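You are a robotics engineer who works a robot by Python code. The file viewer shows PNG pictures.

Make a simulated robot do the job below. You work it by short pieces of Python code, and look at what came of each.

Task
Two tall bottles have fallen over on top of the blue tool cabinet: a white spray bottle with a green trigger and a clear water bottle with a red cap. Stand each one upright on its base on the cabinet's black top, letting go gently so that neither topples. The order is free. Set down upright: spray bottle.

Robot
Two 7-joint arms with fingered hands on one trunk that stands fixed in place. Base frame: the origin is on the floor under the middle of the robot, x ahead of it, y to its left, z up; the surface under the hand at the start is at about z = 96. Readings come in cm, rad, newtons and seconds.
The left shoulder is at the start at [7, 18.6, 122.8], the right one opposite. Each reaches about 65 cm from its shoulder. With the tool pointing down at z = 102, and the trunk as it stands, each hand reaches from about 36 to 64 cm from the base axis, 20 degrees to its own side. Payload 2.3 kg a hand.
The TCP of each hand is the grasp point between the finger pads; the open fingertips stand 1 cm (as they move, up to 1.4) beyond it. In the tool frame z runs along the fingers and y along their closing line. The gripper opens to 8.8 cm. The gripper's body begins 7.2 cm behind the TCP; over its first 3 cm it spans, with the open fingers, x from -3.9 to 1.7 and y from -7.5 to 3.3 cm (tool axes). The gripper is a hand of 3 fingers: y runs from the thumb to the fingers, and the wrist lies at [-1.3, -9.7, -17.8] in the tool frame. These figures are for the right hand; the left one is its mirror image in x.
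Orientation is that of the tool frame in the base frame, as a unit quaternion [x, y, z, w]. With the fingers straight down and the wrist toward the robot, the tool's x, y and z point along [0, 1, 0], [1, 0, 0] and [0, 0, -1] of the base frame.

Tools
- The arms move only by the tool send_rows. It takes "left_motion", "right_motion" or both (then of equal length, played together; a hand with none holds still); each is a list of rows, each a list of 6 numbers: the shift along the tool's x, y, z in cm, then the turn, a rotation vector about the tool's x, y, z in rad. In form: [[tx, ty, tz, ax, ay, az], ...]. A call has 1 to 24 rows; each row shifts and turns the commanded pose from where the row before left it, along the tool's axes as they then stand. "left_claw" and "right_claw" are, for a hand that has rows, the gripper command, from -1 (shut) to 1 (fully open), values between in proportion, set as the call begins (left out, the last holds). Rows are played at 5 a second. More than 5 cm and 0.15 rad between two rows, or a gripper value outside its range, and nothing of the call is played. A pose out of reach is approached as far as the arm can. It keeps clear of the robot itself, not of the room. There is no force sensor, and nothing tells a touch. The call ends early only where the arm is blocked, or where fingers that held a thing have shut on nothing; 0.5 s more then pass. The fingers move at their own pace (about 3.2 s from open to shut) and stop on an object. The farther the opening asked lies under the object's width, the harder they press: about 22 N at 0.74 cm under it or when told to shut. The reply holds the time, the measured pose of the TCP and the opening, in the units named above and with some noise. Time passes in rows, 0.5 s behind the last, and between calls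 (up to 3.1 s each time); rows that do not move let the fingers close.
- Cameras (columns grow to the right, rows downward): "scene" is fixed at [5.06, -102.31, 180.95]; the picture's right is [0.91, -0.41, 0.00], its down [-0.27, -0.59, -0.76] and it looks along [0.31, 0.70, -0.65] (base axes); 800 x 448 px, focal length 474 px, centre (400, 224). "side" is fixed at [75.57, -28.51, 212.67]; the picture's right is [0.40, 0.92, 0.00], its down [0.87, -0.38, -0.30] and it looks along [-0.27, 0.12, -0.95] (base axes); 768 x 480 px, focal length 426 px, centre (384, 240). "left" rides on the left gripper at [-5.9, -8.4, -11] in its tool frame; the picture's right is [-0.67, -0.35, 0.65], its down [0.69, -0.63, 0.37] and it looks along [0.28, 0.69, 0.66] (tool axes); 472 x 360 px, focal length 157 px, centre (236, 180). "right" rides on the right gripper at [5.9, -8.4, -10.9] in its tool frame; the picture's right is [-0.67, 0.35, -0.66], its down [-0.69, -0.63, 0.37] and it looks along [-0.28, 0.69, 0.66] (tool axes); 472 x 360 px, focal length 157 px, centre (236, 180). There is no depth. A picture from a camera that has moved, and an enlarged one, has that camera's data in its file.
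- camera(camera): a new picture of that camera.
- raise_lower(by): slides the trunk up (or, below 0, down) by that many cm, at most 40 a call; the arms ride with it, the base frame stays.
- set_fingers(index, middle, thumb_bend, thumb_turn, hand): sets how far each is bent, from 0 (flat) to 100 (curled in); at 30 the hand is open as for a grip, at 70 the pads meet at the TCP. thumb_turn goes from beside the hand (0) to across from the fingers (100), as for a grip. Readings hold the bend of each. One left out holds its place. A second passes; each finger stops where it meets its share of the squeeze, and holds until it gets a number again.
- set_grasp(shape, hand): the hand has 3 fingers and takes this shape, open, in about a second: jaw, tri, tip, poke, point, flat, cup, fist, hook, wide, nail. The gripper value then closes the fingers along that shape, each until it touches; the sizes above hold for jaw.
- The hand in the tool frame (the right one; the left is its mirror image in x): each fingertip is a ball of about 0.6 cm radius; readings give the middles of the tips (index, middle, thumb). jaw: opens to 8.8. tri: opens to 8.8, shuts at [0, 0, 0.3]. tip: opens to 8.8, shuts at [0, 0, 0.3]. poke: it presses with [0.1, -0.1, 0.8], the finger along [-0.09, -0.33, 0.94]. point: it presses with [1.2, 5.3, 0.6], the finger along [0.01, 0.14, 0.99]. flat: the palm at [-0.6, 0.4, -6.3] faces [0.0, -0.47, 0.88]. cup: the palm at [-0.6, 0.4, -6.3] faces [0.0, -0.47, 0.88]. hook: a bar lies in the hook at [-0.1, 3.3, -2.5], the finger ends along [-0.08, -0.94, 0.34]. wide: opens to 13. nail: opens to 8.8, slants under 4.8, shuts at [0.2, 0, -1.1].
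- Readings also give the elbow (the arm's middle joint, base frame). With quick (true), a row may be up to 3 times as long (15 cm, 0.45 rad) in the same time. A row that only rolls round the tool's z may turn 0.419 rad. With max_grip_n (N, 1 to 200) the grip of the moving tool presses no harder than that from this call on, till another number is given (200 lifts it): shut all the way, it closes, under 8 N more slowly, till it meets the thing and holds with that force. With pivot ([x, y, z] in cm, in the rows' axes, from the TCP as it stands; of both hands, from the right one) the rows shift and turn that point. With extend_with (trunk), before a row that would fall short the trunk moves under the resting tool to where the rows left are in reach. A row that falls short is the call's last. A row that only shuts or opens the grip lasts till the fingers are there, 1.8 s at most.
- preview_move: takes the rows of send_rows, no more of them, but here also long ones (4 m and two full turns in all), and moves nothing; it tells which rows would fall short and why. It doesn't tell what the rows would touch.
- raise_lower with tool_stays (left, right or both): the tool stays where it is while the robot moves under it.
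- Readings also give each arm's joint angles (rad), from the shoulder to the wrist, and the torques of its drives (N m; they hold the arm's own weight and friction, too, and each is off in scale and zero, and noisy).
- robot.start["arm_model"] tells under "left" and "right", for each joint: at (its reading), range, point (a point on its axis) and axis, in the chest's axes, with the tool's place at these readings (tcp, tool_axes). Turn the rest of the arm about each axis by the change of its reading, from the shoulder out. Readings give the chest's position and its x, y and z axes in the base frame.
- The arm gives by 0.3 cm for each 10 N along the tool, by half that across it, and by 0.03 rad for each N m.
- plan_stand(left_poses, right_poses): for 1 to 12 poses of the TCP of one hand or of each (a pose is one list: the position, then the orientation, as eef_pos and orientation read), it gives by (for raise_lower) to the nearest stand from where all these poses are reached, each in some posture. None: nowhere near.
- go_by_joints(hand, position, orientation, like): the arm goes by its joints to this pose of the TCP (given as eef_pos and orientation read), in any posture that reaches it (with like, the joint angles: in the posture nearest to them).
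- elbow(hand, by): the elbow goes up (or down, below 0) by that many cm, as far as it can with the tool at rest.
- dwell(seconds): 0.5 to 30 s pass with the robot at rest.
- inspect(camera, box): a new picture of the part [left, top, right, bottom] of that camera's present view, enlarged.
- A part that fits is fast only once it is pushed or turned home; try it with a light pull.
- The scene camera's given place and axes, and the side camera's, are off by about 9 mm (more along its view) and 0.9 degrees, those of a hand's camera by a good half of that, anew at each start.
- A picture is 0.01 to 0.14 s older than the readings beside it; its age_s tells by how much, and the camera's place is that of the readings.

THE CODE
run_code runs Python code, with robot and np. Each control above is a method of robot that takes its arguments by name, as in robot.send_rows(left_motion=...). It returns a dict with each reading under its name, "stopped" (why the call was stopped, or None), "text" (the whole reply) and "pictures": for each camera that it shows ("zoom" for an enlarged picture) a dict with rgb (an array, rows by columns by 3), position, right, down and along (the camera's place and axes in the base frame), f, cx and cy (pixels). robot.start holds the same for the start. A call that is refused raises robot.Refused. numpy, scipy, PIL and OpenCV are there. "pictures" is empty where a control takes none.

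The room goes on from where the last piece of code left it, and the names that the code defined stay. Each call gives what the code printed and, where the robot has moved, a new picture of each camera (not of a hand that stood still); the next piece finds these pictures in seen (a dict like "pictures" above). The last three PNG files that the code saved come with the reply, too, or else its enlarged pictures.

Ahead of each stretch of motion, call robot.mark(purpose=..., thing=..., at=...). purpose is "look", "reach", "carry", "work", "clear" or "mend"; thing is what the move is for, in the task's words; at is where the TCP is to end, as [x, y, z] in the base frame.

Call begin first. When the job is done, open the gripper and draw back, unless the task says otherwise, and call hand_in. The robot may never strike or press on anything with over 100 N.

Request:
begin()

```text
The code runs in /workdir/runs/start0.
t: 0.0
left_eef_pos: [34.69, 25.64, 133.84]
left_orientation: [0.706, 0.708, 0.001, 0.0]
left_finger_gap: 8.75
left_shape: jaw
left_bend: [30.0, 30.0, 30.0, 97.0]
left_fingertips: [[-0.54, 4.96, 0.23], [0.92, 5.0, 0.32], [0.09, -5.0, 0.12]]
left_joint angles: [2.7, 0.972, 1.421, 1.543, 1.834, 1.826, -2.557]
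left_joint torques: [2.97, -2.88, 1.74, -0.9, -0.17, -0.28, 0.01]
left_elbow: [13.62, 36.07, 136.06]
right_eef_pos: [24.87, -38.0, 133.14]
right_orientation: [0.707, 0.707, 0.0, 0.0]
right_finger_gap: 8.77
right_shape: jaw
right_bend: [30.0, 30.0, 30.0, 97.0]
right_fingertips: [[0.49, 4.85, 0.2], [-0.94, 4.93, 0.27], [0.05, -4.98, 0.08]]
right_joint angles: [2.965, -0.075, -1.456, 1.464, 0.827, -1.609, -1.358]
right_joint torques: [1.82, -2.33, -0.55, -2.19, 0.35, 0.05, 0.05]
right_elbow: [11.31, -18.83, 145.43]
trunk travel left (down, up): [-78.6, 5.4]
chest position: [0.3, -0.01, 122.83]
chest axes: [[1.0, 0.0004, -0.0026], [-0.0004, 1.0, -0.0003], [0.0026, 0.0003, 1.0]]
at 0 s; pictures: scene, right, left, side
```

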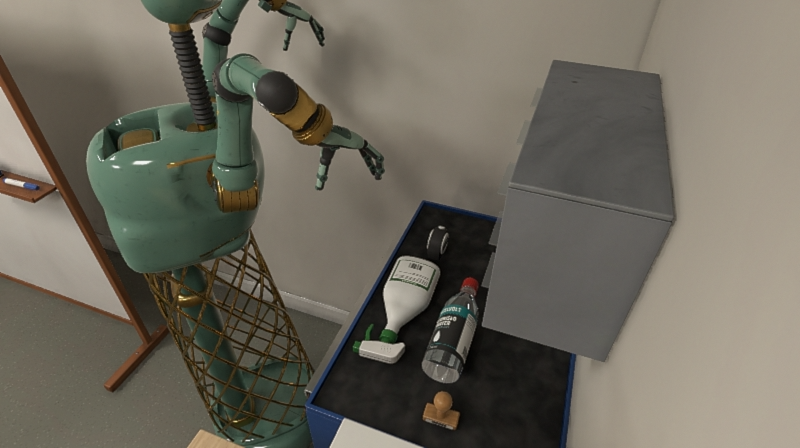

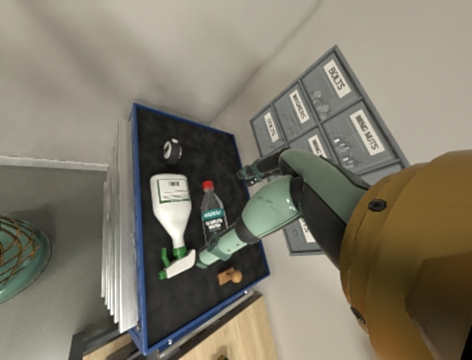

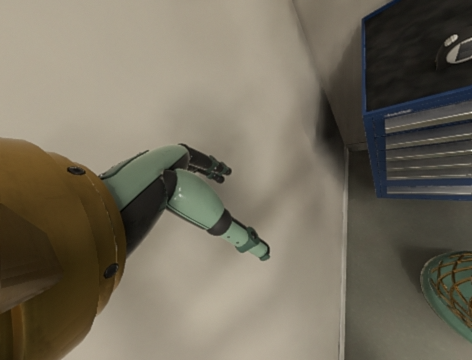

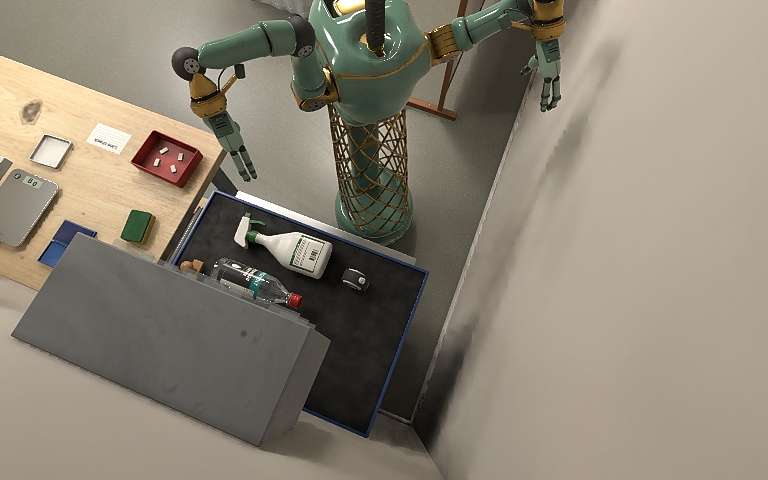

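```python
print(robot.start.keys())
print(robot.start['arm_model'])
for k,p in robot.start['pictures'].items():
    print(k,{a:b for a,b in p.items() if a!='rgb'})
z1=robot.inspect(camera='scene',box=[300,190,580,448])
z2=robot.inspect(camera='side',box=[160,170,440,345])
for z in (z1,z2):
    print(z['text']); print({a:b for a,b in z['pictures']['zoom'].items() if a!='rgb'}, z['pictures']['zoom']['rgb'].shape)
```

```text
dict_keys(['stopped', 'text', 't', 'left_eef_pos', 'left_orientation', 'left_finger_gap', 'left_shape', 'left_bend', 'left_fingertips', 'left_joint angles', 'left_joint torques', 'left_elbow', 'right_eef_pos', 'right_orientation', 'right_finger_gap', 'right_shape', 'right_bend', 'right_fingertips', 'right_joint angles', 'right_joint torques', 'right_elbow', 'trunk travel left (down, up)', 'chest position', 'chest axes', 'pictures', 'arm_model'])
{'left': {'at': [2.69985, 0.97215, 1.42052, 1.54217, 1.83504, 1.82474, -2.55726], 'range': [[-1.15192, 2.96706], [-0.40143, 2.56563], [-2.56563, 2.56563], [0.03491, 2.51327], [-2.86234, 2.86234], [-2.00713, 2.00713], [-3.00197, 3.00197]], 'point': [[6.69, 13.19, -0.01], [6.69, 18.56, -0.01], [8.33, 24.23, 3.5], [13.28, 36.17, 13.22], [17.11, 34.51, 19.02], [24.14, 26.85, 28.92], [27.48, 26.85, 24.55]], 'axis': [[0.0, -1.0, -0.0003], [-0.9051, -0.0001, 0.4252], [-0.2396, -0.826, -0.5102], [0.8423, 0.0845, -0.5324], [-0.4895, 0.5334, -0.6898], [0.4378, 0.8345, 0.3346], [-0.6069, -0.0002, 0.7948]], 'slides': [False, False, False, False, False, False, False], 'tcp': [33.94, 25.58, 11.2], 'tool_axes': [[-0.0008, 1.0, -0.0003], [1.0, 0.0008, 0.0064], [0.0064, -0.0003, -1.0]]}, 'right': {'at': [2.96531, -0.07575, -1.45473, 1.46363, 0.82659, -1.60989, -1.35804], 'range': [[-1.15192, 2.96706], [-0.40143, 2.56563], [-2.56563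, 2.56563], [0.03491, 2.51327], [-2.86234, 2.86234], [-2.00713, 2.00713], [-3.00197, 3.00197]], 'point': [[6.69, -13.26, -0.02], [6.69, -18.63, -0.02], [7.87, -18.11, 6.72], [10.92, -19.18, 22.58], [12.26, -25.37, 25.89], [14.34, -39.39, 28.16], [17.67, -39.39, 23.78]], 'axis': [[0.0, -1.0, -0.0003], [0.985, 0.0, -0.1728], [0.1723, 0.0755, 0.9821], [0.9768, 0.1155, -0.1803], [0.1447, -0.9767, 0.1585], [-0.7778, -0.2113, -0.5919], [0.6055, 0.0006, -0.7958]], 'slides': [False, False, False, False, False, False, False], 'tcp': [24.11, -38.11, 10.42], 'tool_axes': [[-0.0005, 1.0, 0.0004], [1.0, 0.0005, 0.0046], [0.0046, 0.0004, -1.0]]}}
scene {'position': array([   5.06, -102.31,  180.95]), 'right': array([ 0.9122, -0.4096,  0.    ]), 'down': array([-0.2652, -0.5906, -0.7622]), 'along': array([ 0.3122,  0.6953, -0.6474]), 'f': 474.3, 'cx': 400.0, 'cy': 224.0, 'age_s': 0.077}
right {'position': array([ 16.43, -32.08, 144.06]), 'right': array([ 0.3502, -0.67  ,  0.6546]), 'down': array([-0.6291, -0.686 , -0.3656]), 'along': array([ 0.694 , -0.2838, -0.6617]), 'f': 156.6, 'cx': 236.0, 'cy': 180.0, 'age_s': 0.034}
left {'position': array([ 26.23,  19.76, 144.84]), 'right': array([-0.3479, -0.6708, -0.6549]), 'down': array([-0.629 ,  0.685 , -0.3676]), 'along': array([ 0.6952,  0.284 , -0.6603]), 'f': 156.6, 'cx': 236.0, 'cy': 180.0, 'age_s': 0.054}
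side {'position': array([ 75.57, -28.51, 212.67]), 'right': array([0.4011, 0.916 , 0.    ]), 'down': array([ 0.874 , -0.3827, -0.2993]), 'along': array([-0.2742,  0.1201, -0.9542]), 'f': 426.1, 'cx': 384.0, 'cy': 240.0, 'age_s': 0.101}
1.74 times; it has an f, cx and cy of its own
{'position': array([   5.06, -102.31,  180.95]), 'right': array([ 0.9122, -0.4096,  0.    ]), 'down': array([-0.2652, -0.5906, -0.7622]), 'along': array([ 0.3122,  0.6953, -0.6474]), 'f': 823.6, 'cx': 330.5, 'cy': 59.0, 'age_s': 0.077} (448, 800, 3)
2.74 times; it has an f, cx and cy of its own
{'position': array([ 75.57, -28.51, 212.67]), 'right': array([0.4011, 0.916 , 0.    ]), 'down': array([ 0.874 , -0.3827, -0.2993]), 'along': array([-0.2742,  0.1201, -0.9542]), 'f': 1168.6, 'cx': 614.4, 'cy': 192.0, 'age_s': 0.101} (480, 768, 3)
at 0 s; pictures: 002_zoom.png, 003_zoom.png
```

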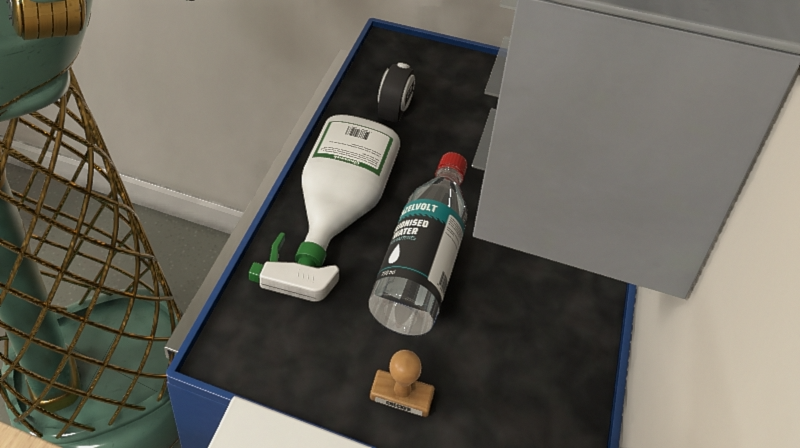

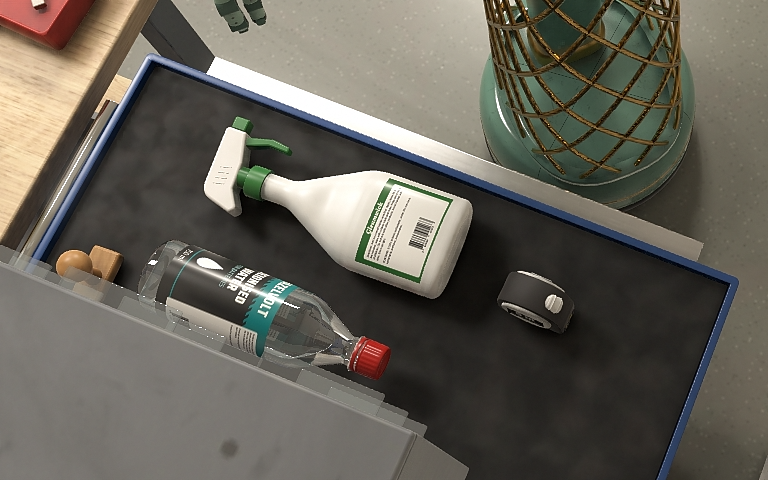

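```python
from PIL import Image
import cv2
from scipy.spatial.transform import Rotation as R
def ray(p,u,v):
    d=p['along']+p['right']*(u-p['cx'])/p['f']+p['down']*(v-p['cy'])/p['f']
    return np.array(p['position'],float),d/np.linalg.norm(d)
def onz(p,u,v,z):
    o,d=ray(p,u,v); return o+d*(z-o[2])/d[2]
def tri(*obs):
    A=np.zeros((3,3));b=np.zeros(3);rs=[]
    for p,u,v in obs:
        o,d=ray(p,u,v);M=np.eye(3)-np.outer(d,d);A+=M;b+=M@o;rs.append((o,M))
    x=np.linalg.solve(A,b)
    return x.round(2),[round(float(np.linalg.norm(M@(x-o))),2) for o,M in rs]
def proj(p,X):
    d=np.array(X,float)-p['position'];z=d@p['along']
    return np.stack([p['cx']+p['f']*(d@p['right'])/z,p['cy']+p['f']*(d@p['down'])/z],-1)
S1=z1['pictures']['zoom'];D1=z2['pictures']['zoom']
P0=robot.start['pictures']
print('cab corner near right',tri((S1,168,374),(D1,150,56)))
print('cab corner near left',tri((S1,371,18),(D1,738,281)))
print('red cap',tri((S1,453,163),(D1,372,359)))
print('nozzle',tri((S1,256,272),(D1,242,125)))
print('collar',tri((S1,311,254),(D1,256,183)))
print('trigger tip',tri((S1,282,235),(D1,290,151)))
print('stamp knob',tri((S1,405,365),(D1,74,265)))
print('tape button',tri((S1,403,66),(D1,554,303)))
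za=robot.inspect(camera='scene',box=[340,245,500,390])['pictures']['zoom']
zb=robot.inspect(camera='side',box=[200,200,380,315])['pictures']['zoom']
zc=robot.inspect(camera='right',box=[100,90,330,300])['pictures']['zoom']
```

```text
cab corner near right (array([  8.03, -53.42,  97.14]), [0.29, 0.29])
cab corner near left (array([55.88, -6.2 , 97.59]), [0.29, 0.29])
red cap (array([ 49.53, -42.38, 101.26]), [0.08, 0.08])
nozzle (array([ 20.75, -46.51,  99.42]), [0.2, 0.2])
collar (array([ 27.52, -47.1 ,  99.85]), [0.21, 0.21])
trigger tip (array([ 25.49, -42.87,  99.53]), [0.21, 0.21])
stamp knob (array([ 29.88, -65.48, 102.88]), [0.03, 0.03])
tape button (array([ 51.76, -24.34, 102.88]), [0.17, 0.17])
at 0 s; pictures: 004_zoom.png, 005_zoom.png, 006_zoom.png
```

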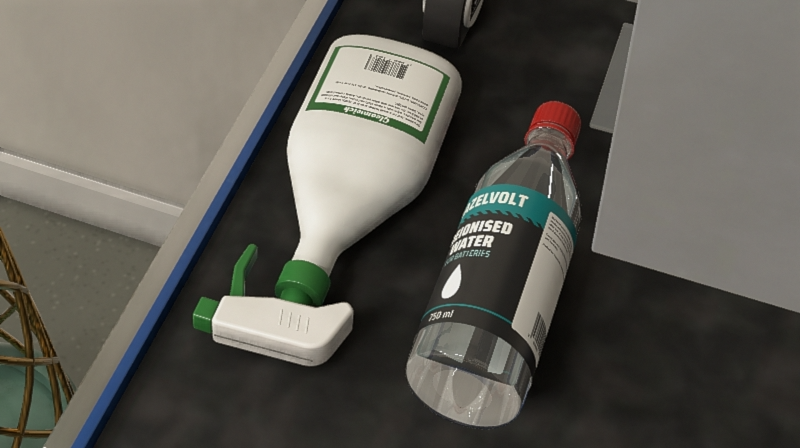

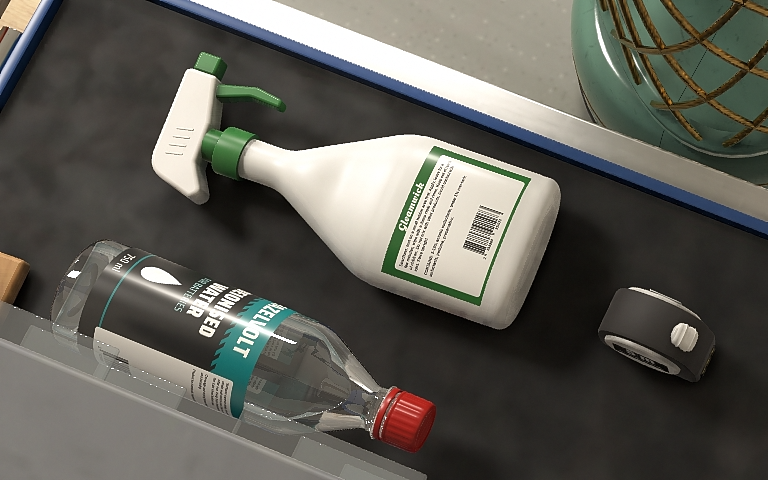

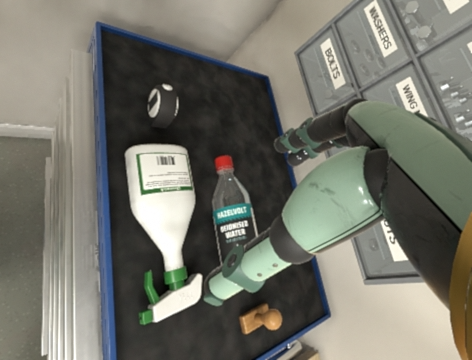

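```python
S,D,H=P0['scene'],P0['side'],P0['right']
O=np.array([8.03,-53.42]);U=np.array([55.88-8.03,-6.2+53.42]);U/=np.linalg.norm(U);W=np.array([U[1],-U[0]])
def uw(x): 
    x=np.array(x);return np.r_[(x[:2]-O)@U,(x[:2]-O)@W,x[2:]].round(1)
def show(n,*obs):
    x,r=tri(*obs);print(n,x,r,'uw',uw(x));return x
print(U,W)
show('wall top FR',(S,510,183),(D,76,233))
show('wall top FL',(S,554,60),(D,330,340))
show('wall top BL',(S,660,74),(D,260,446))
show('wall top BR',(S,675,219),(D,11,334))
show('wall bot FR',(S,483,326),(H,291,255))
show('wall top FL',(S,554,60),(D,330,340),(H,335,44))
show('corner near left',(S1,371,18),(D1,738,281),(zc,96,22))
show('corner far left',(D,367,437),(zc,268,76))
show('cap',(za,555,122),(zb,408,421),(zc,224,162))
show('collar',(za,305,280),(zb,233,153),(zc,175,277))
show('label corner1',(za,307,109),(zb,434,146),(zc,142,192))
show('label corner2',(za,425,144),(zb,381,271),(zc,191,189))
show('label corner3',(za,449,76),(zb,481,306),(zc,186,154))
show('label corner4',(za,335,46),(zb,531,178),(zc,136,154))
show('barcode',(za,386,67),(zb,483,231),(zc,165,160))
show('drop',(za,452,284),(zb,158,276))
show('head grooves',(za,294,321),(zb,182,143))
print('base',uw([0,0,0]),'Rsh',uw([7,-18.6,122.8]),'Lsh',uw([7,18.6,122.8]))
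def ortho(p,z,x0=0,x1=90,y0=-85,y1=5,s=10):
    xs=np.arange(x0,x1,1/s);ys=np.arange(y1,y0,-1/s)
    X,Y=np.meshgrid(xs,ys);P=np.stack([X,Y,np.full_like(X,z)],-1)
    uv=proj(p,P).astype(np.float32)
    im=cv2.remap(np.ascontiguousarray(p['rgb']),uv[...,0],uv[...,1],cv2.INTER_CUBIC)
    for x in range(int(np.ceil(x0/10))*10,x1,10):
        cv2.line(im,(int((x-x0)*s),0),(int((x-x0)*s),im.shape[0]),(255,255,0),1);cv2.putText(im,str(x),(int((x-x0)*s)+2,12),0,.4,(255,255,0))
    for y in range(int(np.ceil(y0/10))*10,y1,10):
        cv2.line(im,(0,int((y1-y)*s)),(im.shape[1],int((y1-y)*s)),(255,255,0),1);cv2.putText(im,str(y),(2,int((y1-y)*s)-2),0,.4,(255,255,0))
    return im
Image.fromarray(ortho(D1,100)).save('o1.png')
```

```text
[0.71177693 0.70240558] [ 0.70240558 -0.71177693]
wall top FR [ 36.13 -65.15 147.84] [0.09, 0.09] uw [ 11.8  28.1 147.8]
wall top FL [ 67.73 -33.93 146.65] [0.16, 0.16] uw [ 56.2  28.1 146.6]
wall top BL [ 77.73 -48.45 147.76] [0.45, 0.45] uw [ 53.1  45.4 147.8]
wall top BR [ 48.33 -77.87 147.71] [0.6, 0.6] uw [ 11.5  45.7 147.7]
wall bot FR [ 36.31 -65.1  120.33] [0.23, 0.23] uw [ 11.9  28.2 120.3]
wall top FL [ 67.43 -34.79 146.65] [0.6, 0.85, 1.19] uw [ 55.4  28.5 146.6]
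corner near left [55.9  -6.49 97.66] [0.46, 0.24, 0.42] uw [67.   0.2 97.7]
corner far left [ 87.52 -38.2   98.03] [0.11, 0.11] uw [67.3 45.  98. ]
cap [ 49.58 -42.24 101.13] [0.18, 0.17, 0.26] uw [ 37.4  21.2 101.1]
collar [ 27.77 -46.91  99.95] [0.26, 0.16, 0.28] uw [ 18.6   9.2 100. ]
label corner1 [ 33.54 -34.44 102.22] [0.56, 0.07, 0.57] uw [ 31.5   4.4 102.2]
label corner2 [ 39.91 -40.39 101.43] [0.3, 0.26, 0.45] uw [ 31.8  13.1 101.4]
label corner3 [ 44.52 -35.45 101.67] [0.31, 0.14, 0.22] uw [ 38.6  12.8 101.7]
label corner4 [ 37.93 -29.55 102.17] [0.44, 0.17, 0.33] uw [ 38.    4.  102.2]
barcode [ 40.23 -33.51 102.64] [0.35, 0.15, 0.26] uw [ 36.9   8.4 102.6]
drop [ 35.05 -53.41 103.36] [0.06, 0.06] uw [ 19.2  19.  103.4]
head grooves [ 25.66 -49.83 100.12] [0.18, 0.18] uw [ 15.1   9.8 100.1]
base [ 31.8 -43.7   0. ] Rsh [ 23.7 -25.5 122.8] Lsh [ 49.9 -52.  122.8]
at 0 s; pictures: o1.png
```

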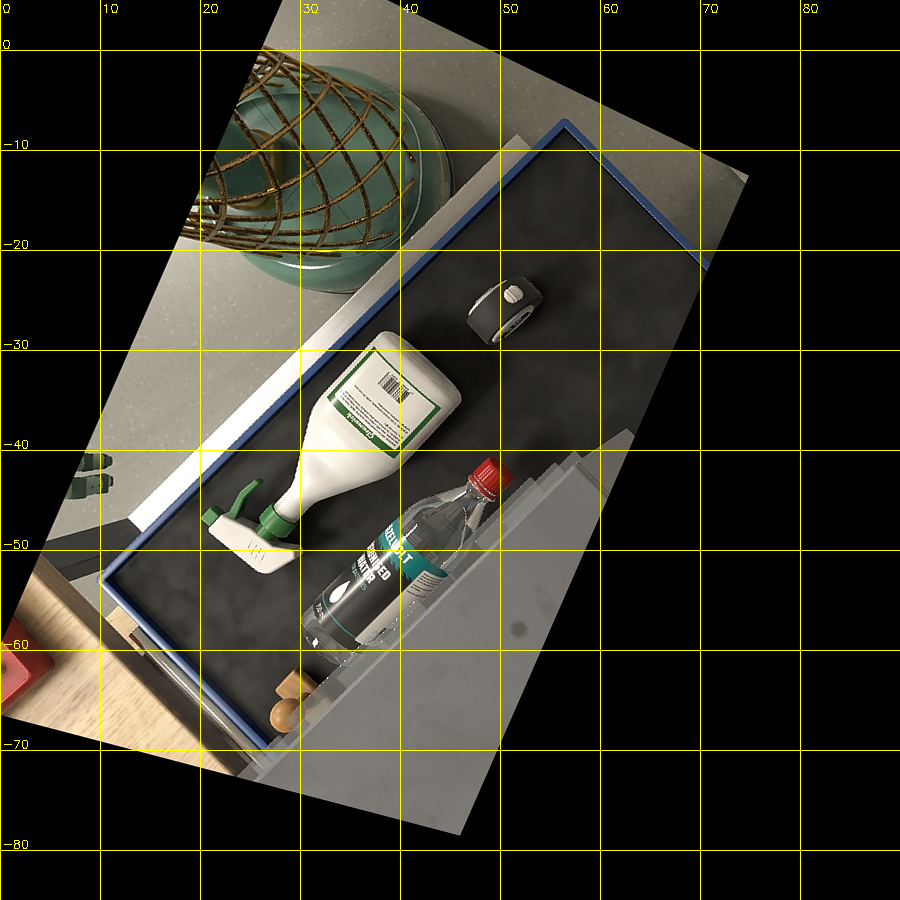

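```python
h1=robot.inspect(camera='scene',box=[270,100,410,200])['pictures']['zoom']
h2=robot.inspect(camera='side',box=[160,40,290,190])['pictures']['zoom']
h3=robot.inspect(camera='scene',box=[230,0,363,75])['pictures']['zoom']
```

```text
at 0 s; pictures: 007_zoom.png, 008_zoom.png, 009_zoom.png
```

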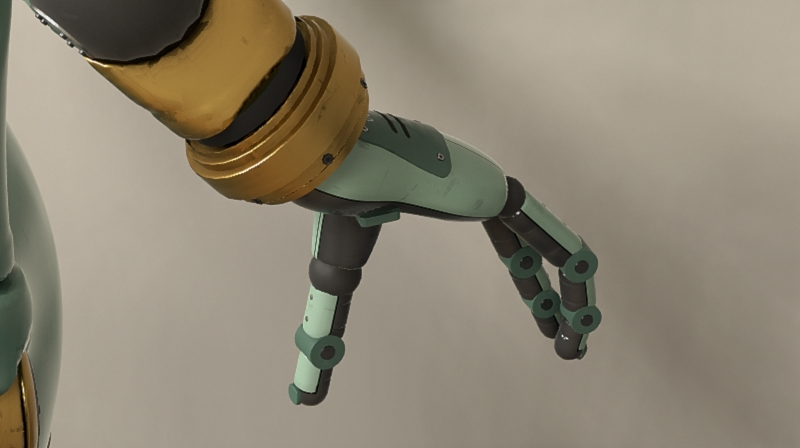

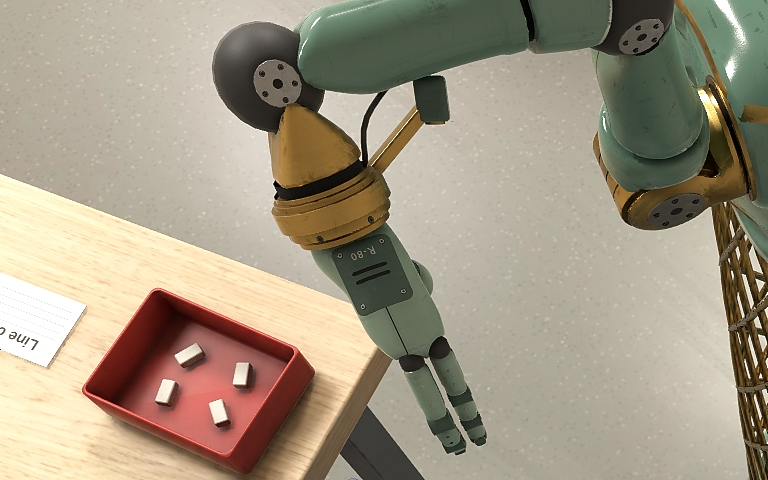

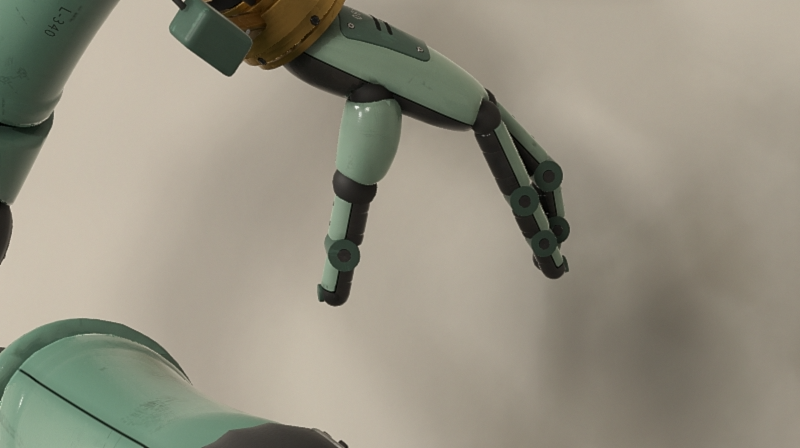

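```python
st=robot.start
def pose(r,h='right'): return np.array(r[h+'_eef_pos'],float),R.from_quat(r[h+'_orientation']).as_matrix()
def onplane(p,u,v,h,x):
    t,M=pose(st,h);o,d=ray(p,u,v);o=M.T@(o-t);d=M.T@d
    return (o+d*(x-o[0])/d[0])
for n,u,v,x in [('th tip',311,391,0),('th ip',320,347,0),('th mcp',335,275,0),('mid tip',570,345,-.9),('mid dip',580,316,-1.1),('mid pip',573,262,-1.3),('mid mcp',507,197,-1.5)]:
    print('R',n,onplane(h1,u,v,'right',x).round(1))
for n,u,v,x in [('th tip',336,293,0),('th ip',342,252,0),('th mcp',354,185,0),('th cmc',372,100,0),('idx tip',553,266,-.5),('idx dip',543,241,-.5),('idx pip',524,199,-.5),('idx mcp',486,117,-.4),('palm',440,125,0)]:
    print('L',n,onplane(h3,u,v,'left',x).round(1))
t,M=pose(st)
for ft in st['right_fingertips']:
    X=t+M@np.array(ft);print(proj(h1,X).round(),proj(h2,X).round(),proj(H,X).round(),proj(zc,X).round())
t,M=pose(st,'left')
for ft in st['left_fingertips']:
    X=t+M@np.array(ft);print(proj(h3,X).round(),proj(D,X).round())
h4=robot.inspect(camera='side',box=[485,40,613,120])['pictures']['zoom']
h5=robot.inspect(camera='side',box=[180,115,308,195])['pictures']['zoom']
```

```text
R th tip [ 0.  -5.6 -1.1]
R th ip [ 0.  -5.  -2.9]
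R th mcp [ 0.  -4.2 -5.8]
R mid tip [-0.9  4.5 -0.9]
R mid dip [-1.1  4.9 -2.2]
R mid pip [-1.3  4.6 -4.9]
R mid mcp [-1.5  2.  -8.4]
L th tip [ 0.  -5.6 -0.8]
L th ip [ 0.  -5.  -2.5]
L th mcp [ 0.  -4.  -5.3]
L th cmc [ 0.  -2.7 -8.7]
L idx tip [-0.5  4.3 -0.7]
L idx dip [-0.5  4.  -1.9]
L idx pip [-0.5  3.3 -3.8]
L idx mcp [-0.4  2.1 -7.5]
L palm [ 0.   0.1 -7.3]
[566. 347.] [478. 441.] [245. 175.] [287. 146.]
[582. 367.] [458. 451.] [252. 183.] [300. 160.]
[330. 412.] [424. 319.] [208. 261.] [223. 293.]
[569. 285.] [545. 109.]
[560. 276.] [551. 107.]
[351. 311.] [525.  72.]
at 0 s; pictures: 010_zoom.png, 011_zoom.png
```

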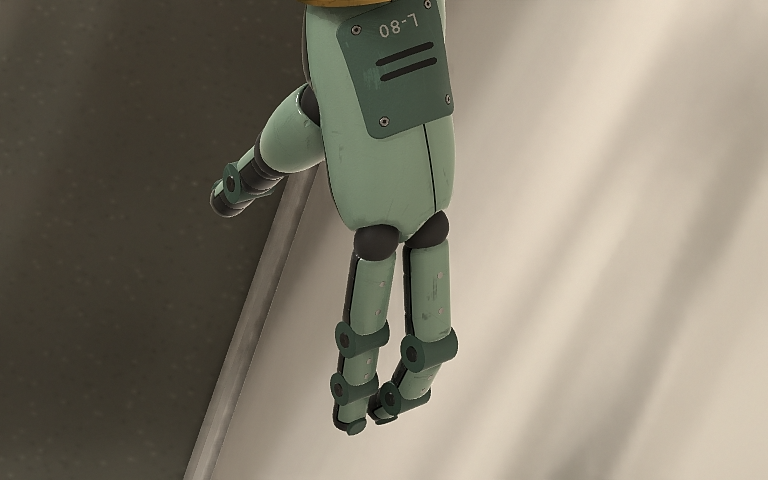

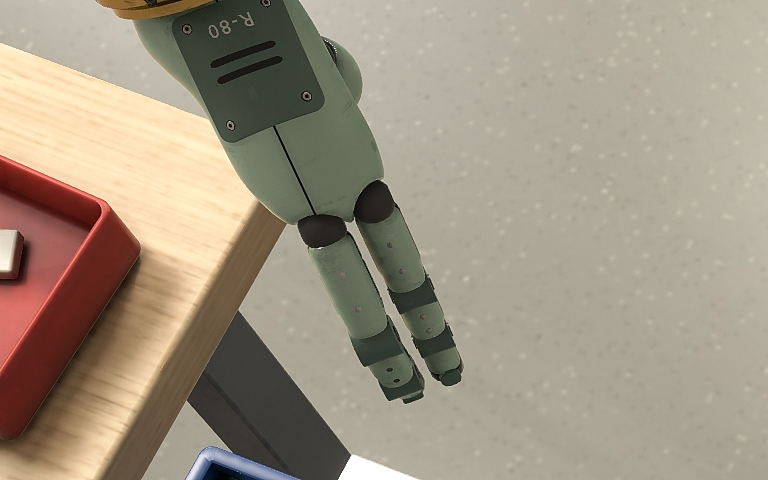

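```python
def zoom(cam,box): return robot.inspect(camera=cam,box=box)['pictures']['zoom']
a1=zoom('scene',[335,245,469,320])
a2=zoom('scene',[295,320,429,420])
a3=zoom('scene',[400,265,534,440])
```

```text
at 0 s; pictures: 012_zoom.png, 013_zoom.png, 014_zoom.png
```

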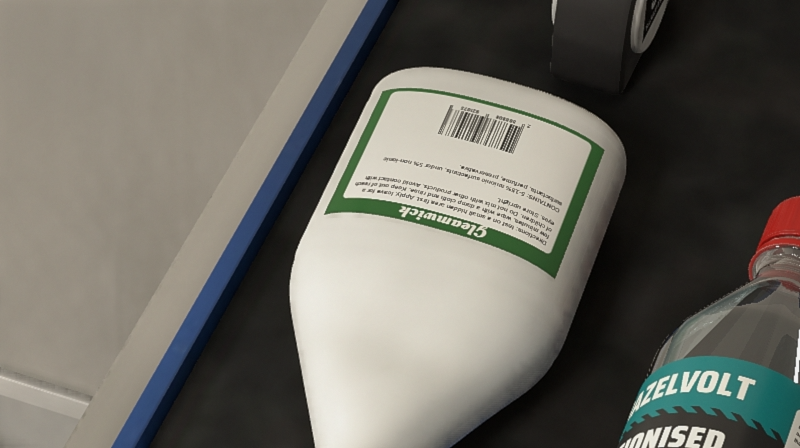

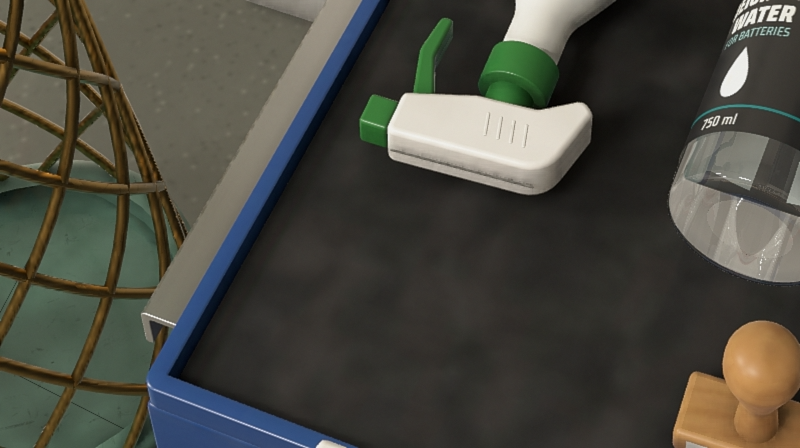

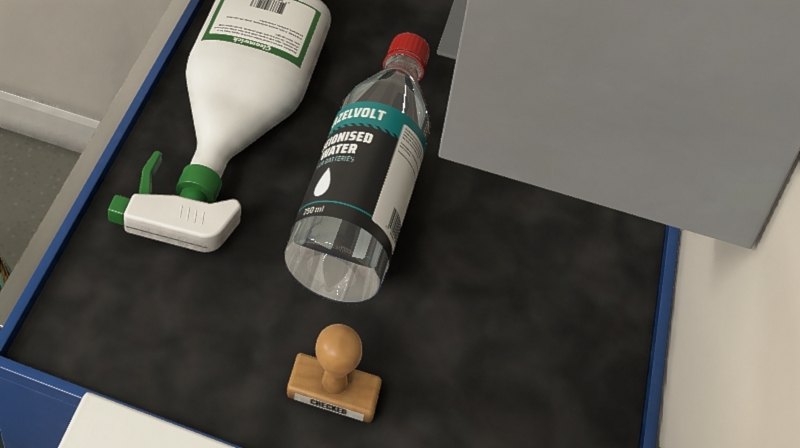

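```python
b1=zoom('side',[220,205,348,285])
b2=zoom('side',[178,240,306,320])
c1=zoom('right',[140,160,270,290])
```

```text
at 0 s; pictures: 015_zoom.png, 016_zoom.png, 017_zoom.png
```

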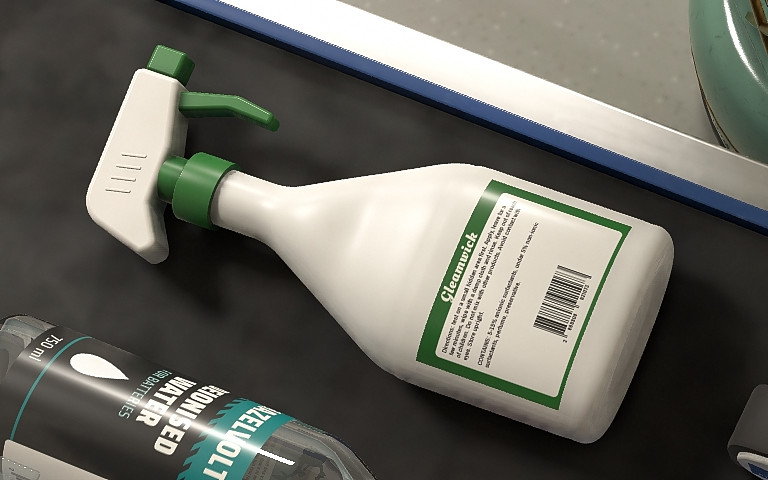

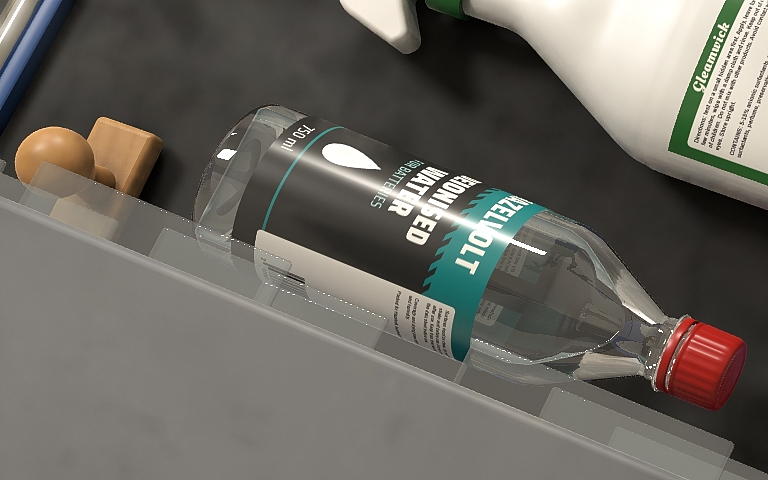

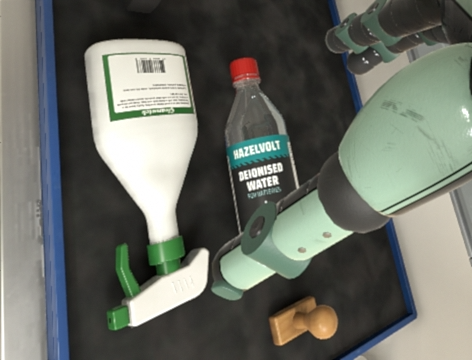

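```python
from scipy.optimize import least_squares
tR,MR=pose(st);tL,ML=pose(st,'left')
fR=[tR+MR@np.array(f) for f in st['right_fingertips']];fL=[tL+ML@np.array(f) for f in st['left_fingertips']]
known=[('s',h1,311,391,fR[2]),('s',h1,569,345,fR[1]),('s',h1,550,325,fR[0]),('s',h3,336,293,fL[2]),('s',h3,553,266,fL[0]),
       ('d',h5,448,366,fR[0]),('d',h5,408,386,fR[1]),('d',h4,227,200,fL[2]),('d',h4,348,417,fL[0]),('d',h4,384,407,fL[1]),
       ('h',c1,338,41,fR[0]),('h',c1,358,63,fR[1]),('h',c1,234,266,fR[2])]
ties={
'l1':[('s',a1,324,214),('d',b1,492,180),('h',c1,110,121)],
'l2':[('s',a1,555,279),('d',b1,416,359),('h',c1,194,114)],
'l3':[('s',a1,604,150),('d',b1,559,410),('h',c1,184,55)],
'l4':[('s',a1,383,91),('d',b1,631,226),('h',c1,102,54)],
'bar':[('s',a1,482,129),('d',b1,561,301),('h',c1,151,66)],
'trig':[('s',a2,446,22),('d',b1,274,124),('h',c1,122,247)],
'noz':[('s',a2,377,120),('d',b1,171,66),('h',c1,118,318)],
'groove':[('s',a2,507,129),('d',b1,125,173),('h',c1,182,284)],
'collar':[('s',a2,519,74),('d',b1,204,191),('h',c1,166,252)],
'droptip':[('s',a2,747,46),('d',b2,381,169)],
'T':[('s',a1,745,386),('d',b2,468,267),('h',c1,275,146)],
'knob':[('s',a3,339,346),('d',b2,54,162),('h',c1,323,322)],
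'cap':[('s',a3,408,52),('d',b2,704,365),('h',c1,244,70)],
'cNL':[('s',S1,371,18),('d',D1,738,281),('h',zc,96,22)],
'cNR':[('s',a2,147,379),('d',D1,149,55)],
'cFL':[('d',D,367,437),('h',zc,268,76)],
'wFR':[('s',S,510,183),('d',D,76,233)],
'wFL':[('s',S,554,60),('d',D,330,340)],
}
cal={'s':np.zeros(6),'d':np.zeros(6),'h':np.zeros(6)}
def fix(p,c):
    if isinstance(c,str): c=cal[c]
    A=np.stack([p['right'],p['down'],p['along']],1)
    q=dict(p);q['position']=p['position']+A@c[:3];B=A@R.from_rotvec(c[3:]).as_matrix()
    q['right'],q['down'],q['along']=B.T;return q
names=list(ties)
X0=np.array([tri(*[o[1:] for o in ties[n]])[0] for n in names])
def res(x):
    c={'s':x[:6],'d':x[6:12],'h':x[12:18]};X=x[18:].reshape(-1,3);r=[]
    for k,s in (('s',1),('d',1),('h',.55)):
        r+=list(c[k][:3]/(np.array([.5,.5,.8])*s))+list(c[k][3:]/(.009*s))
    for k,p,u,v,Xk in known: r+=list((proj(fix(p,c[k]),Xk)-[u,v])/(4 if k=='h' else 3))
    for n,Xn in zip(names,X):
        for k,p,u,v in ties[n]: r+=list((proj(fix(p,c[k]),Xn)-[u,v])/(1.5 if k=='h' else 2))
    return np.array(r)
sol=least_squares(res,np.r_[np.zeros(18),X0.ravel()],loss='soft_l1')
x=sol.x;cal={'s':x[:6],'d':x[6:12],'h':x[12:18]};print({k:v.round(3) for k,v in cal.items()},np.sqrt((sol.fun**2).mean()))
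cov=np.sqrt(np.diag(np.linalg.inv(sol.jac.T@sol.jac)))
TP=dict(zip(names,x[18:].reshape(-1,3)))
for i,n in enumerate(names): print(n,TP[n].round(2),uw(TP[n]),cov[18+3*i:21+3*i].round(2))
print(sol.fun[:18+26].round(1))
```

```text
{'s': array([ 0.204,  1.233,  1.139,  0.007,  0.005, -0.006]), 'd': array([ 0.115,  0.176, -0.911, -0.001,  0.002, -0.006]), 'h': array([ 0.371, -0.009, -0.802, -0.002, -0.005, -0.003])} 0.5369127766628982
l1 [ 33.68 -34.59 101.14] [ 31.5   4.6 101.1] [0.14 0.12 0.21]
l2 [ 40.27 -40.73 100.83] [ 31.9  13.6 100.8] [0.15 0.13 0.22]
l3 [ 45.02 -35.59 100.85] [ 38.9  13.3 100.9] [0.15 0.12 0.22]
l4 [ 38.36 -29.52 101.24] [ 38.4   4.3 101.2] [0.14 0.12 0.22]
bar [ 40.65 -33.68 101.99] [ 37.1   8.9 102. ] [0.14 0.12 0.21]
trig [ 26.18 -43.18  99.27] [20.1  5.5 99.3] [0.16 0.14 0.25]
noz [ 21.43 -46.79  99.03] [14.2  4.7 99. ] [0.16 0.15 0.25]
groove [ 26.22 -50.21 100.05] [ 15.2  10.5 100.1] [0.15 0.15 0.24]
collar [ 28.08 -47.23  99.24] [18.6  9.7 99.2] [0.16 0.15 0.25]
droptip [ 36.78 -52.45 103.03] [ 21.1  19.5 103. ] [0.15 0.15 0.23]
T [ 42.69 -50.1  103.8 ] [ 27.   22.  103.8] [0.15 0.14 0.22]
knob [ 30.55 -65.76 102.62] [  7.4  24.6 102.6] [0.16 0.19 0.26]
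cap [ 50.   -42.57 100.36] [ 37.5  21.8 100.4] [0.16 0.13 0.28]
cNL [56.51 -5.95 96.8 ] [67.8  0.3 96.8] [0.22 0.22 0.43]
cNR [  8.65 -53.71  97.32] [ 0.2  0.6 97.3] [0.2  0.22 0.36]
cFL [ 88.51 -38.11  97.34] [68.  45.6 97.3] [0.55 0.37 0.79]
wFR [ 36.11 -65.86 147.22] [ 11.2  28.6 147.2] [0.27 0.26 0.28]
wFL [ 68.21 -34.   145.84] [ 56.5  28.4 145.8] [0.33 0.31 0.42]
[ 0.4  2.5  1.4  0.8  0.5 -0.6  0.2  0.4 -1.1 -0.2  0.2 -0.6  1.3 -0.
 -1.8 -0.4 -0.9 -0.6 -0.2 -0.6 -0.7  0.7  0.4  0.6 -0.5 -0.5  0.4  0.4
 -0.2  0.6  0.4 -0.2  0.9 -0.5 -0.1  0.2 -0.5 -0.3  0.1  0.2  0.3  0.1
  0.7 -0.6]
at 0 s; pictures: none, as the robot has not moved
```

```python
def fromuw(u,w,z): return np.r_[O+U*u+W*w,z]
U3=np.r_[U,0];W3=np.r_[W,0];Z3=np.array([0,0,1.])
sil=[('d',b2,[(300,113),(400,152),(500,190),(545,208),(330,312),(400,340),(460,363)]),('s',a3,[(296,218),(310,183),(322,150),(340,108),(390,260),(403,222),(415,180),(427,135)]),('h',c1,[(227,150),(232,190),(239,228),(288,136),(294,165),(299,187)])]
def rs(x):
    c=fromuw(22,x[0],x[1]);a=U3*np.cos(x[2])+W3*np.sin(x[2]);r=[]
    for k,p,pts in sil:
        for u,v in pts:
            o,d=ray(fix(p,k),u,v);n=np.cross(d,a);n/=np.linalg.norm(n);r.append(abs((c-o)@n)-x[3])
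    e=TP['cap']-c;r+=list(e-a*(e@a))
    return r
s=least_squares(rs,[21,100,0,3.7]);print(s.x,np.round(s.fun,2))
wa=U3*np.cos(s.x[2])+W3*np.sin(s.x[2]);wc=fromuw(22,s.x[0],s.x[1]);wr=s.x[3]
def rings(base,ax,side,prof,n=2):
    up=np.cross(ax,side);out=[]
    th=np.linspace(0,2*np.pi,60)
    for pr in prof:
        h,ra,rb=pr[:3];e=2/(pr[3] if len(pr)>3 else 2)
        out.append(base+ax*h+np.outer(np.sign(np.cos(th))*abs(np.cos(th))**e,side)*ra+np.outer(np.sign(np.sin(th))*abs(np.sin(th))**e,up)*rb)
    return out
def overlay(p,k,curves,col=(255,0,255)):
    im=np.ascontiguousarray(p['rgb']).copy();q=fix(p,k)
    for c in curves: cv2.polylines(im,[(proj(q,c)*16).astype(np.int32)],False,col,1,cv2.LINE_AA,4)
    return im
wbase=wc-wa*8.4
wprof=[(0,3.3,3.3),(.6,wr,wr),(15.5,wr,wr),(21.5,1.4,1.4),(23,1.65,1.65),(25.1,1.65,1.65)]
wside=np.cross(wa,Z3)
# spray
lab=[TP[k] for k in ('l1','l2','l3','l4')]
sa=(lab[0]+lab[1]-lab[2]-lab[3]);print('label axis',sa/np.linalg.norm(sa))
m=np.mean(lab,0);sa=TP['collar']-m;sa[2]=0;sa/=np.linalg.norm(sa);print(sa,uw(m))
sside=np.cross(Z3,sa)
sbase=TP['collar']-sa*22.3
sprof=[(0,4.8,2.5,2.8),(.7,5.3,3,2.8),(10.5,5.3,3,2.8),(19,1.4,1.4),(21.5,1.7,1.7),(23.1,1.7,1.7),(27.3,1.3,1.3)]
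cur=rings(wbase,wa,wside,wprof)+rings(sbase,sa,sside,sprof)
Image.fromarray(np.vstack([overlay(b1,'d',cur),overlay(b2,'d',cur)])).save('o1.png')
Image.fromarray(np.vstack([overlay(za,'s',cur),overlay(a1,'s',cur)])).save('o2.png')
Image.fromarray(overlay(c1,'h',cur)).resize((944,720)).save('o3.png')
```

```text
[ 2.19560015e+01  1.00240526e+02 -1.51338338e-02  3.82848483e+00] [-0.04 -0.03  0.01 -0.    0.07  0.07  0.03  0.02 -0.01  0.05 -0.08 -0.03
  0.06 -0.01 -0.15 -0.06  0.13  0.06 -0.04 -0.05  0.    0.03 -0.03  0.12]
label axis [-0.67800002 -0.73500964 -0.00876365]
[-0.68034387 -0.73289305  0.        ] [ 35.1   9.  101. ]
at 0 s; pictures: o1.png, o2.png, o3.png
```

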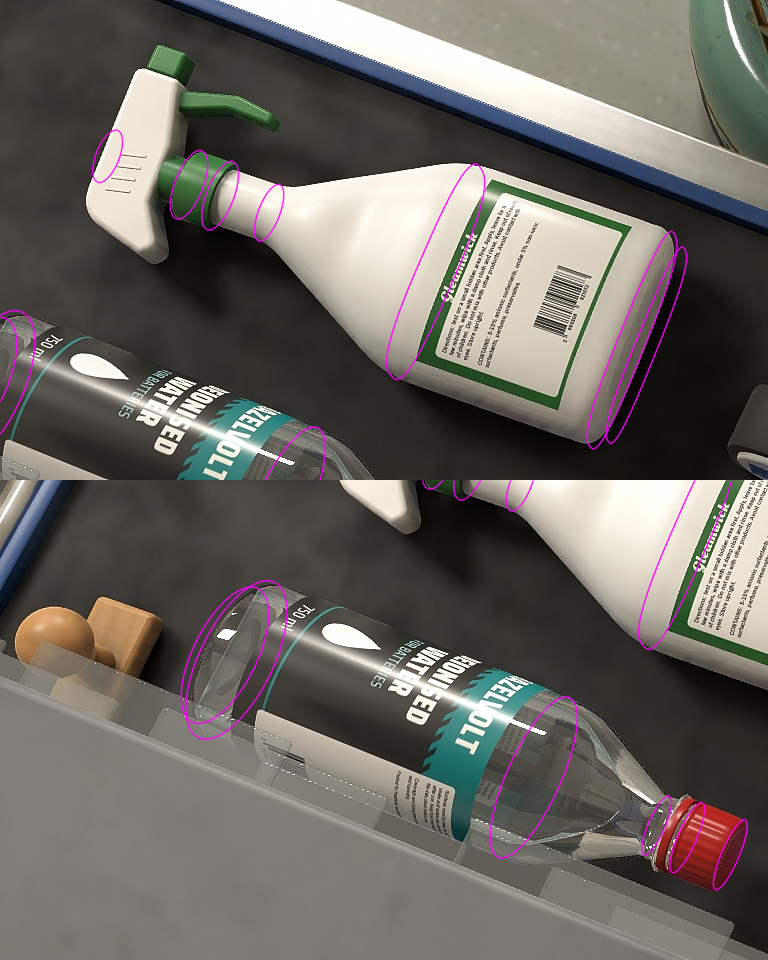

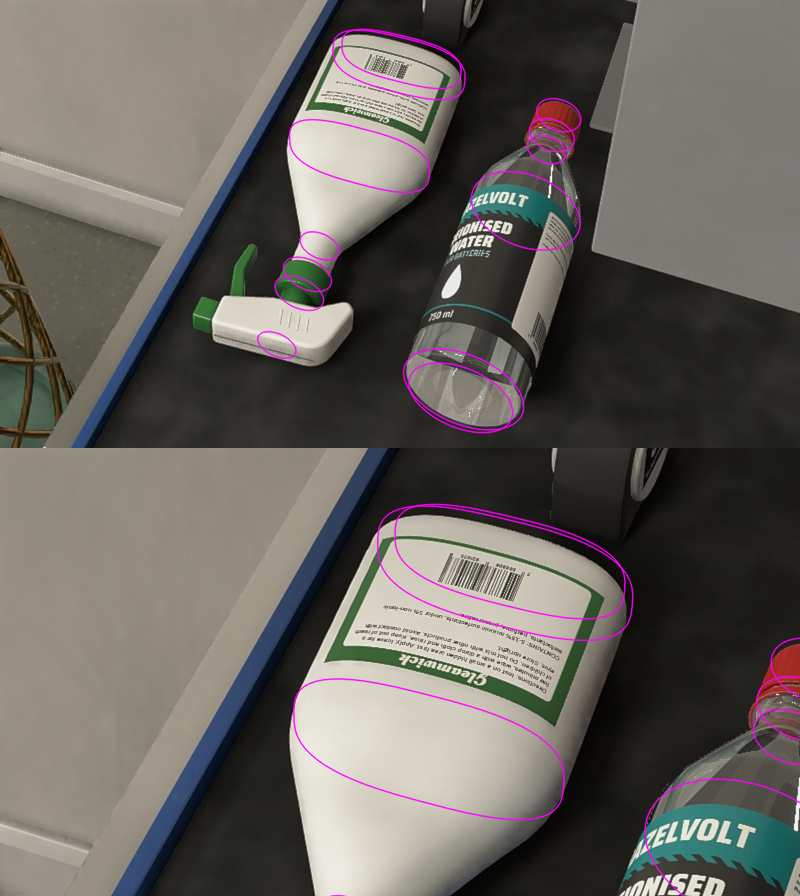

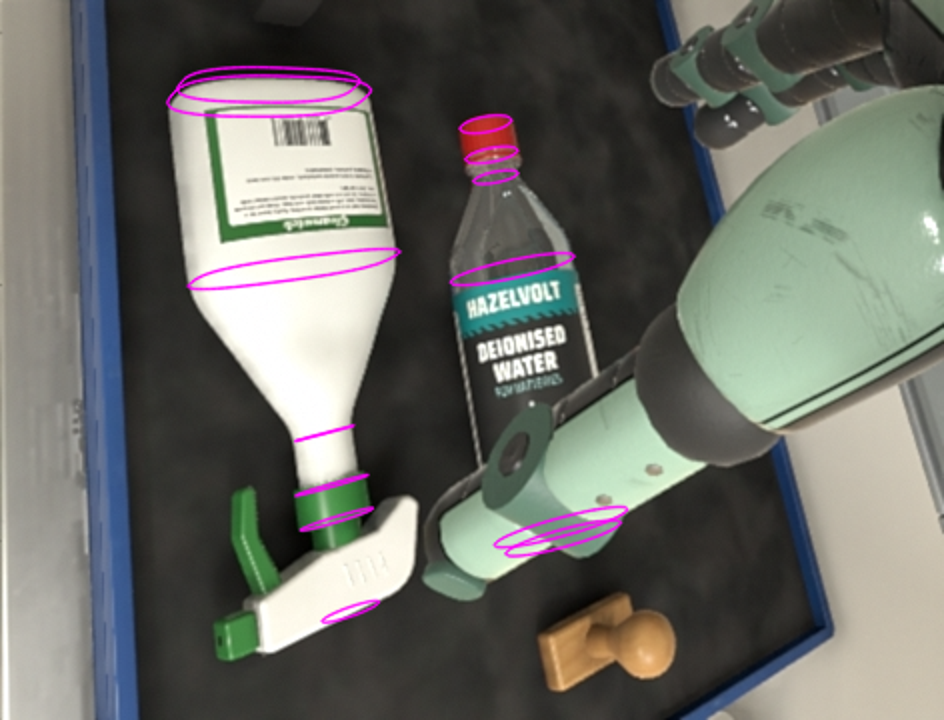

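```python
ZT=96.4
wbase=wc-wa*8.15; sbase=TP['collar']-sa*21.8
sy=-sside if sside@W3<0 else sside   # across the spray bottle, away from the robot
wy=np.cross(wa,Z3)
def hs(X): d=X-sbase;return round(d@sa,2),round(d@sy,2)
for n,(u,v) in dict(neck1=(290,186),neck2=(268,243),col1=(238,170),col2=(218,226),trigtip=(279,127),trigin=(232,116),trigroot=(186,116),spur=(166,258),spur2=(152,264),headlow=(160,205),top=(100,160),base=(650,340)).items():
    print(n,hs(onz(fix(b1,'d'),u,v,99.2)))
print('tape',[uw(onz(fix(zb,'d'),u,v,99.5)) for u,v in [(598,335),(622,289),(716,335),(697,381)]])
print('stamp',[uw(onz(fix(b2,'d'),u,v,98.5)) for u,v in [(103,117),(160,138)]])
o,d=ray(fix(a3,'s'),437,54)
for z in (120,121,122,123,124,126): print('pull',uw(o+d*(z-o[2])/d[2]),uw(onz(fix(b2,'d'),42,162,z)),uw(onz(fix(b2,'d'),733,446,z)))
def frame(y,z):
    y=y/np.linalg.norm(y);z=z-y*(y@z);z/=np.linalg.norm(z);return np.stack([np.cross(y,z),y,z],1)
def rot(ax,deg): return R.from_rotvec(np.array(ax)/np.linalg.norm(ax)*np.radians(deg)).as_matrix()
def torows(p0,M0,poses):
    rows=[]
    for p,M in poses:
        rows.append([float(v) for v in np.r_[M0.T@(p-p0),R.from_matrix(M0.T@M).as_rotvec()]]);p0,M0=p,M
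    return rows
tw=np.radians(20);Mw=frame(wy,-Z3*np.cos(tw)-wa*np.sin(tw));pw=wbase+wa*11.2
Rw=rot(np.cross(wa,Z3),90)
Mw2=rot(Z3,-25)@Rw@Mw;pw2=fromuw(24.5,22,ZT+11.2)
ts=np.radians(25);Ms=frame(sy,-Z3*np.cos(ts)-sa*np.sin(ts));ps=sbase+sa*19.3
sax=np.cross(sa,Z3)
for yaw in (0,20,40):
    Ms2=rot(Z3,yaw)@rot(sax,90)@Ms;ps2=fromuw(39,9.5,ZT+19.3)
    key=[(pw-Mw[:,2]*8,Mw),(pw,Mw),(pw+Z3*3,Mw),(pw2+Z3*2.5,Mw2),(pw2,Mw2),(pw2-Mw2[:,2]*8,Mw2),(ps-Ms[:,2]*6,Ms),(ps,Ms),(fromuw(26,9.5,113),rot(Z3,yaw/3)@rot(sax,45)@Ms),(ps2+Z3,Ms2),(ps2,Ms2),(ps2-Ms2[:,2]*8,Ms2)]
    print(yaw,robot.preview_move(right_motion=torows(tR,MR,key))['text'])
```

```text
neck1 (np.float64(18.1), np.float64(-1.53))
neck2 (np.float64(17.92), np.float64(1.37))
col1 (np.float64(20.73), np.float64(-1.43))
col2 (np.float64(20.46), np.float64(1.39))
trigtip (np.float64(19.79), np.float64(-4.04))
trigin (np.float64(22.11), np.float64(-3.8))
trigroot (np.float64(24.16), np.float64(-3.07))
spur (np.float64(22.09), np.float64(3.62))
spur2 (np.float64(22.58), np.float64(4.1))
headlow (np.float64(23.45), np.float64(1.36))
top (np.float64(27.04), np.float64(0.29))
base (np.float64(-0.57), np.float64(-0.25))
tape [array([46.4, 11.9, 99.5]), array([46.6,  8.5, 99.5]), array([53.6,  9. , 99.5]), array([53.6, 12.3, 99.5])]
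stamp [array([ 6.2, 21.7, 98.5]), array([ 9.2, 21.5, 98.5])]
pull [ 19.7  26.3 120. ] [ 16.1  25.6 120. ] [ 44.7  25.5 120. ]
pull [ 18.8  26.4 121. ] [ 16.6  25.7 121. ] [ 44.9  25.5 121. ]
pull [ 17.8  26.6 122. ] [ 17.2  25.7 122. ] [ 45.1  25.6 122. ]
pull [ 16.9  26.7 123. ] [ 17.7  25.8 123. ] [ 45.3  25.6 123. ]
pull [ 15.9  26.8 124. ] [ 18.2  25.8 124. ] [ 45.6  25.7 124. ]
pull [ 14.  27. 126.] [ 19.3  25.9 126. ] [ 46.   25.8 126. ]
0 right hand would fall short: row 10, 11, 12 (row 10: the arm would meet the robot's body; short by 9.0 cm and 0.524 rad; no clear posture reaches the last pose from here; it does with the tool turned by [0.087, -0.192, 0.175] rad about the base axes; with extend_with the robot looks for a place from which the rows are in reach)
right fingertips at the last pose, as now bent (base frame): [[50.8, -30.8, 118.5], [50.4, -31.4, 119.8], [43.5, -24.2, 119.0]]
20 right hand would fall short: row 10, 11, 12 (row 10: the arm would meet the robot's body; short by 9.9 cm and 0.593 rad; another posture of the arm reaches the last pose; with extend_with the robot looks for a place from which the rows are in reach)
right fingertips at the last pose, as now bent (base frame): [[49.6, -28.0, 118.5], [49.4, -28.7, 119.8], [40.4, -24.3, 119.0]]
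40 right hand would fall short: row 10, 11, 12 (row 10: the arm would meet the robot's body; short by 9.6 cm and 0.646 rad; another posture of the arm reaches the last pose; with extend_with the robot looks for a place from which the rows are in reach)
right fingertips at the last pose, as now bent (base frame): [[47.5, -25.8, 118.5], [47.6, -26.5, 119.8], [37.6, -25.4, 119.0]]
at 0 s; pictures: scene, side
```

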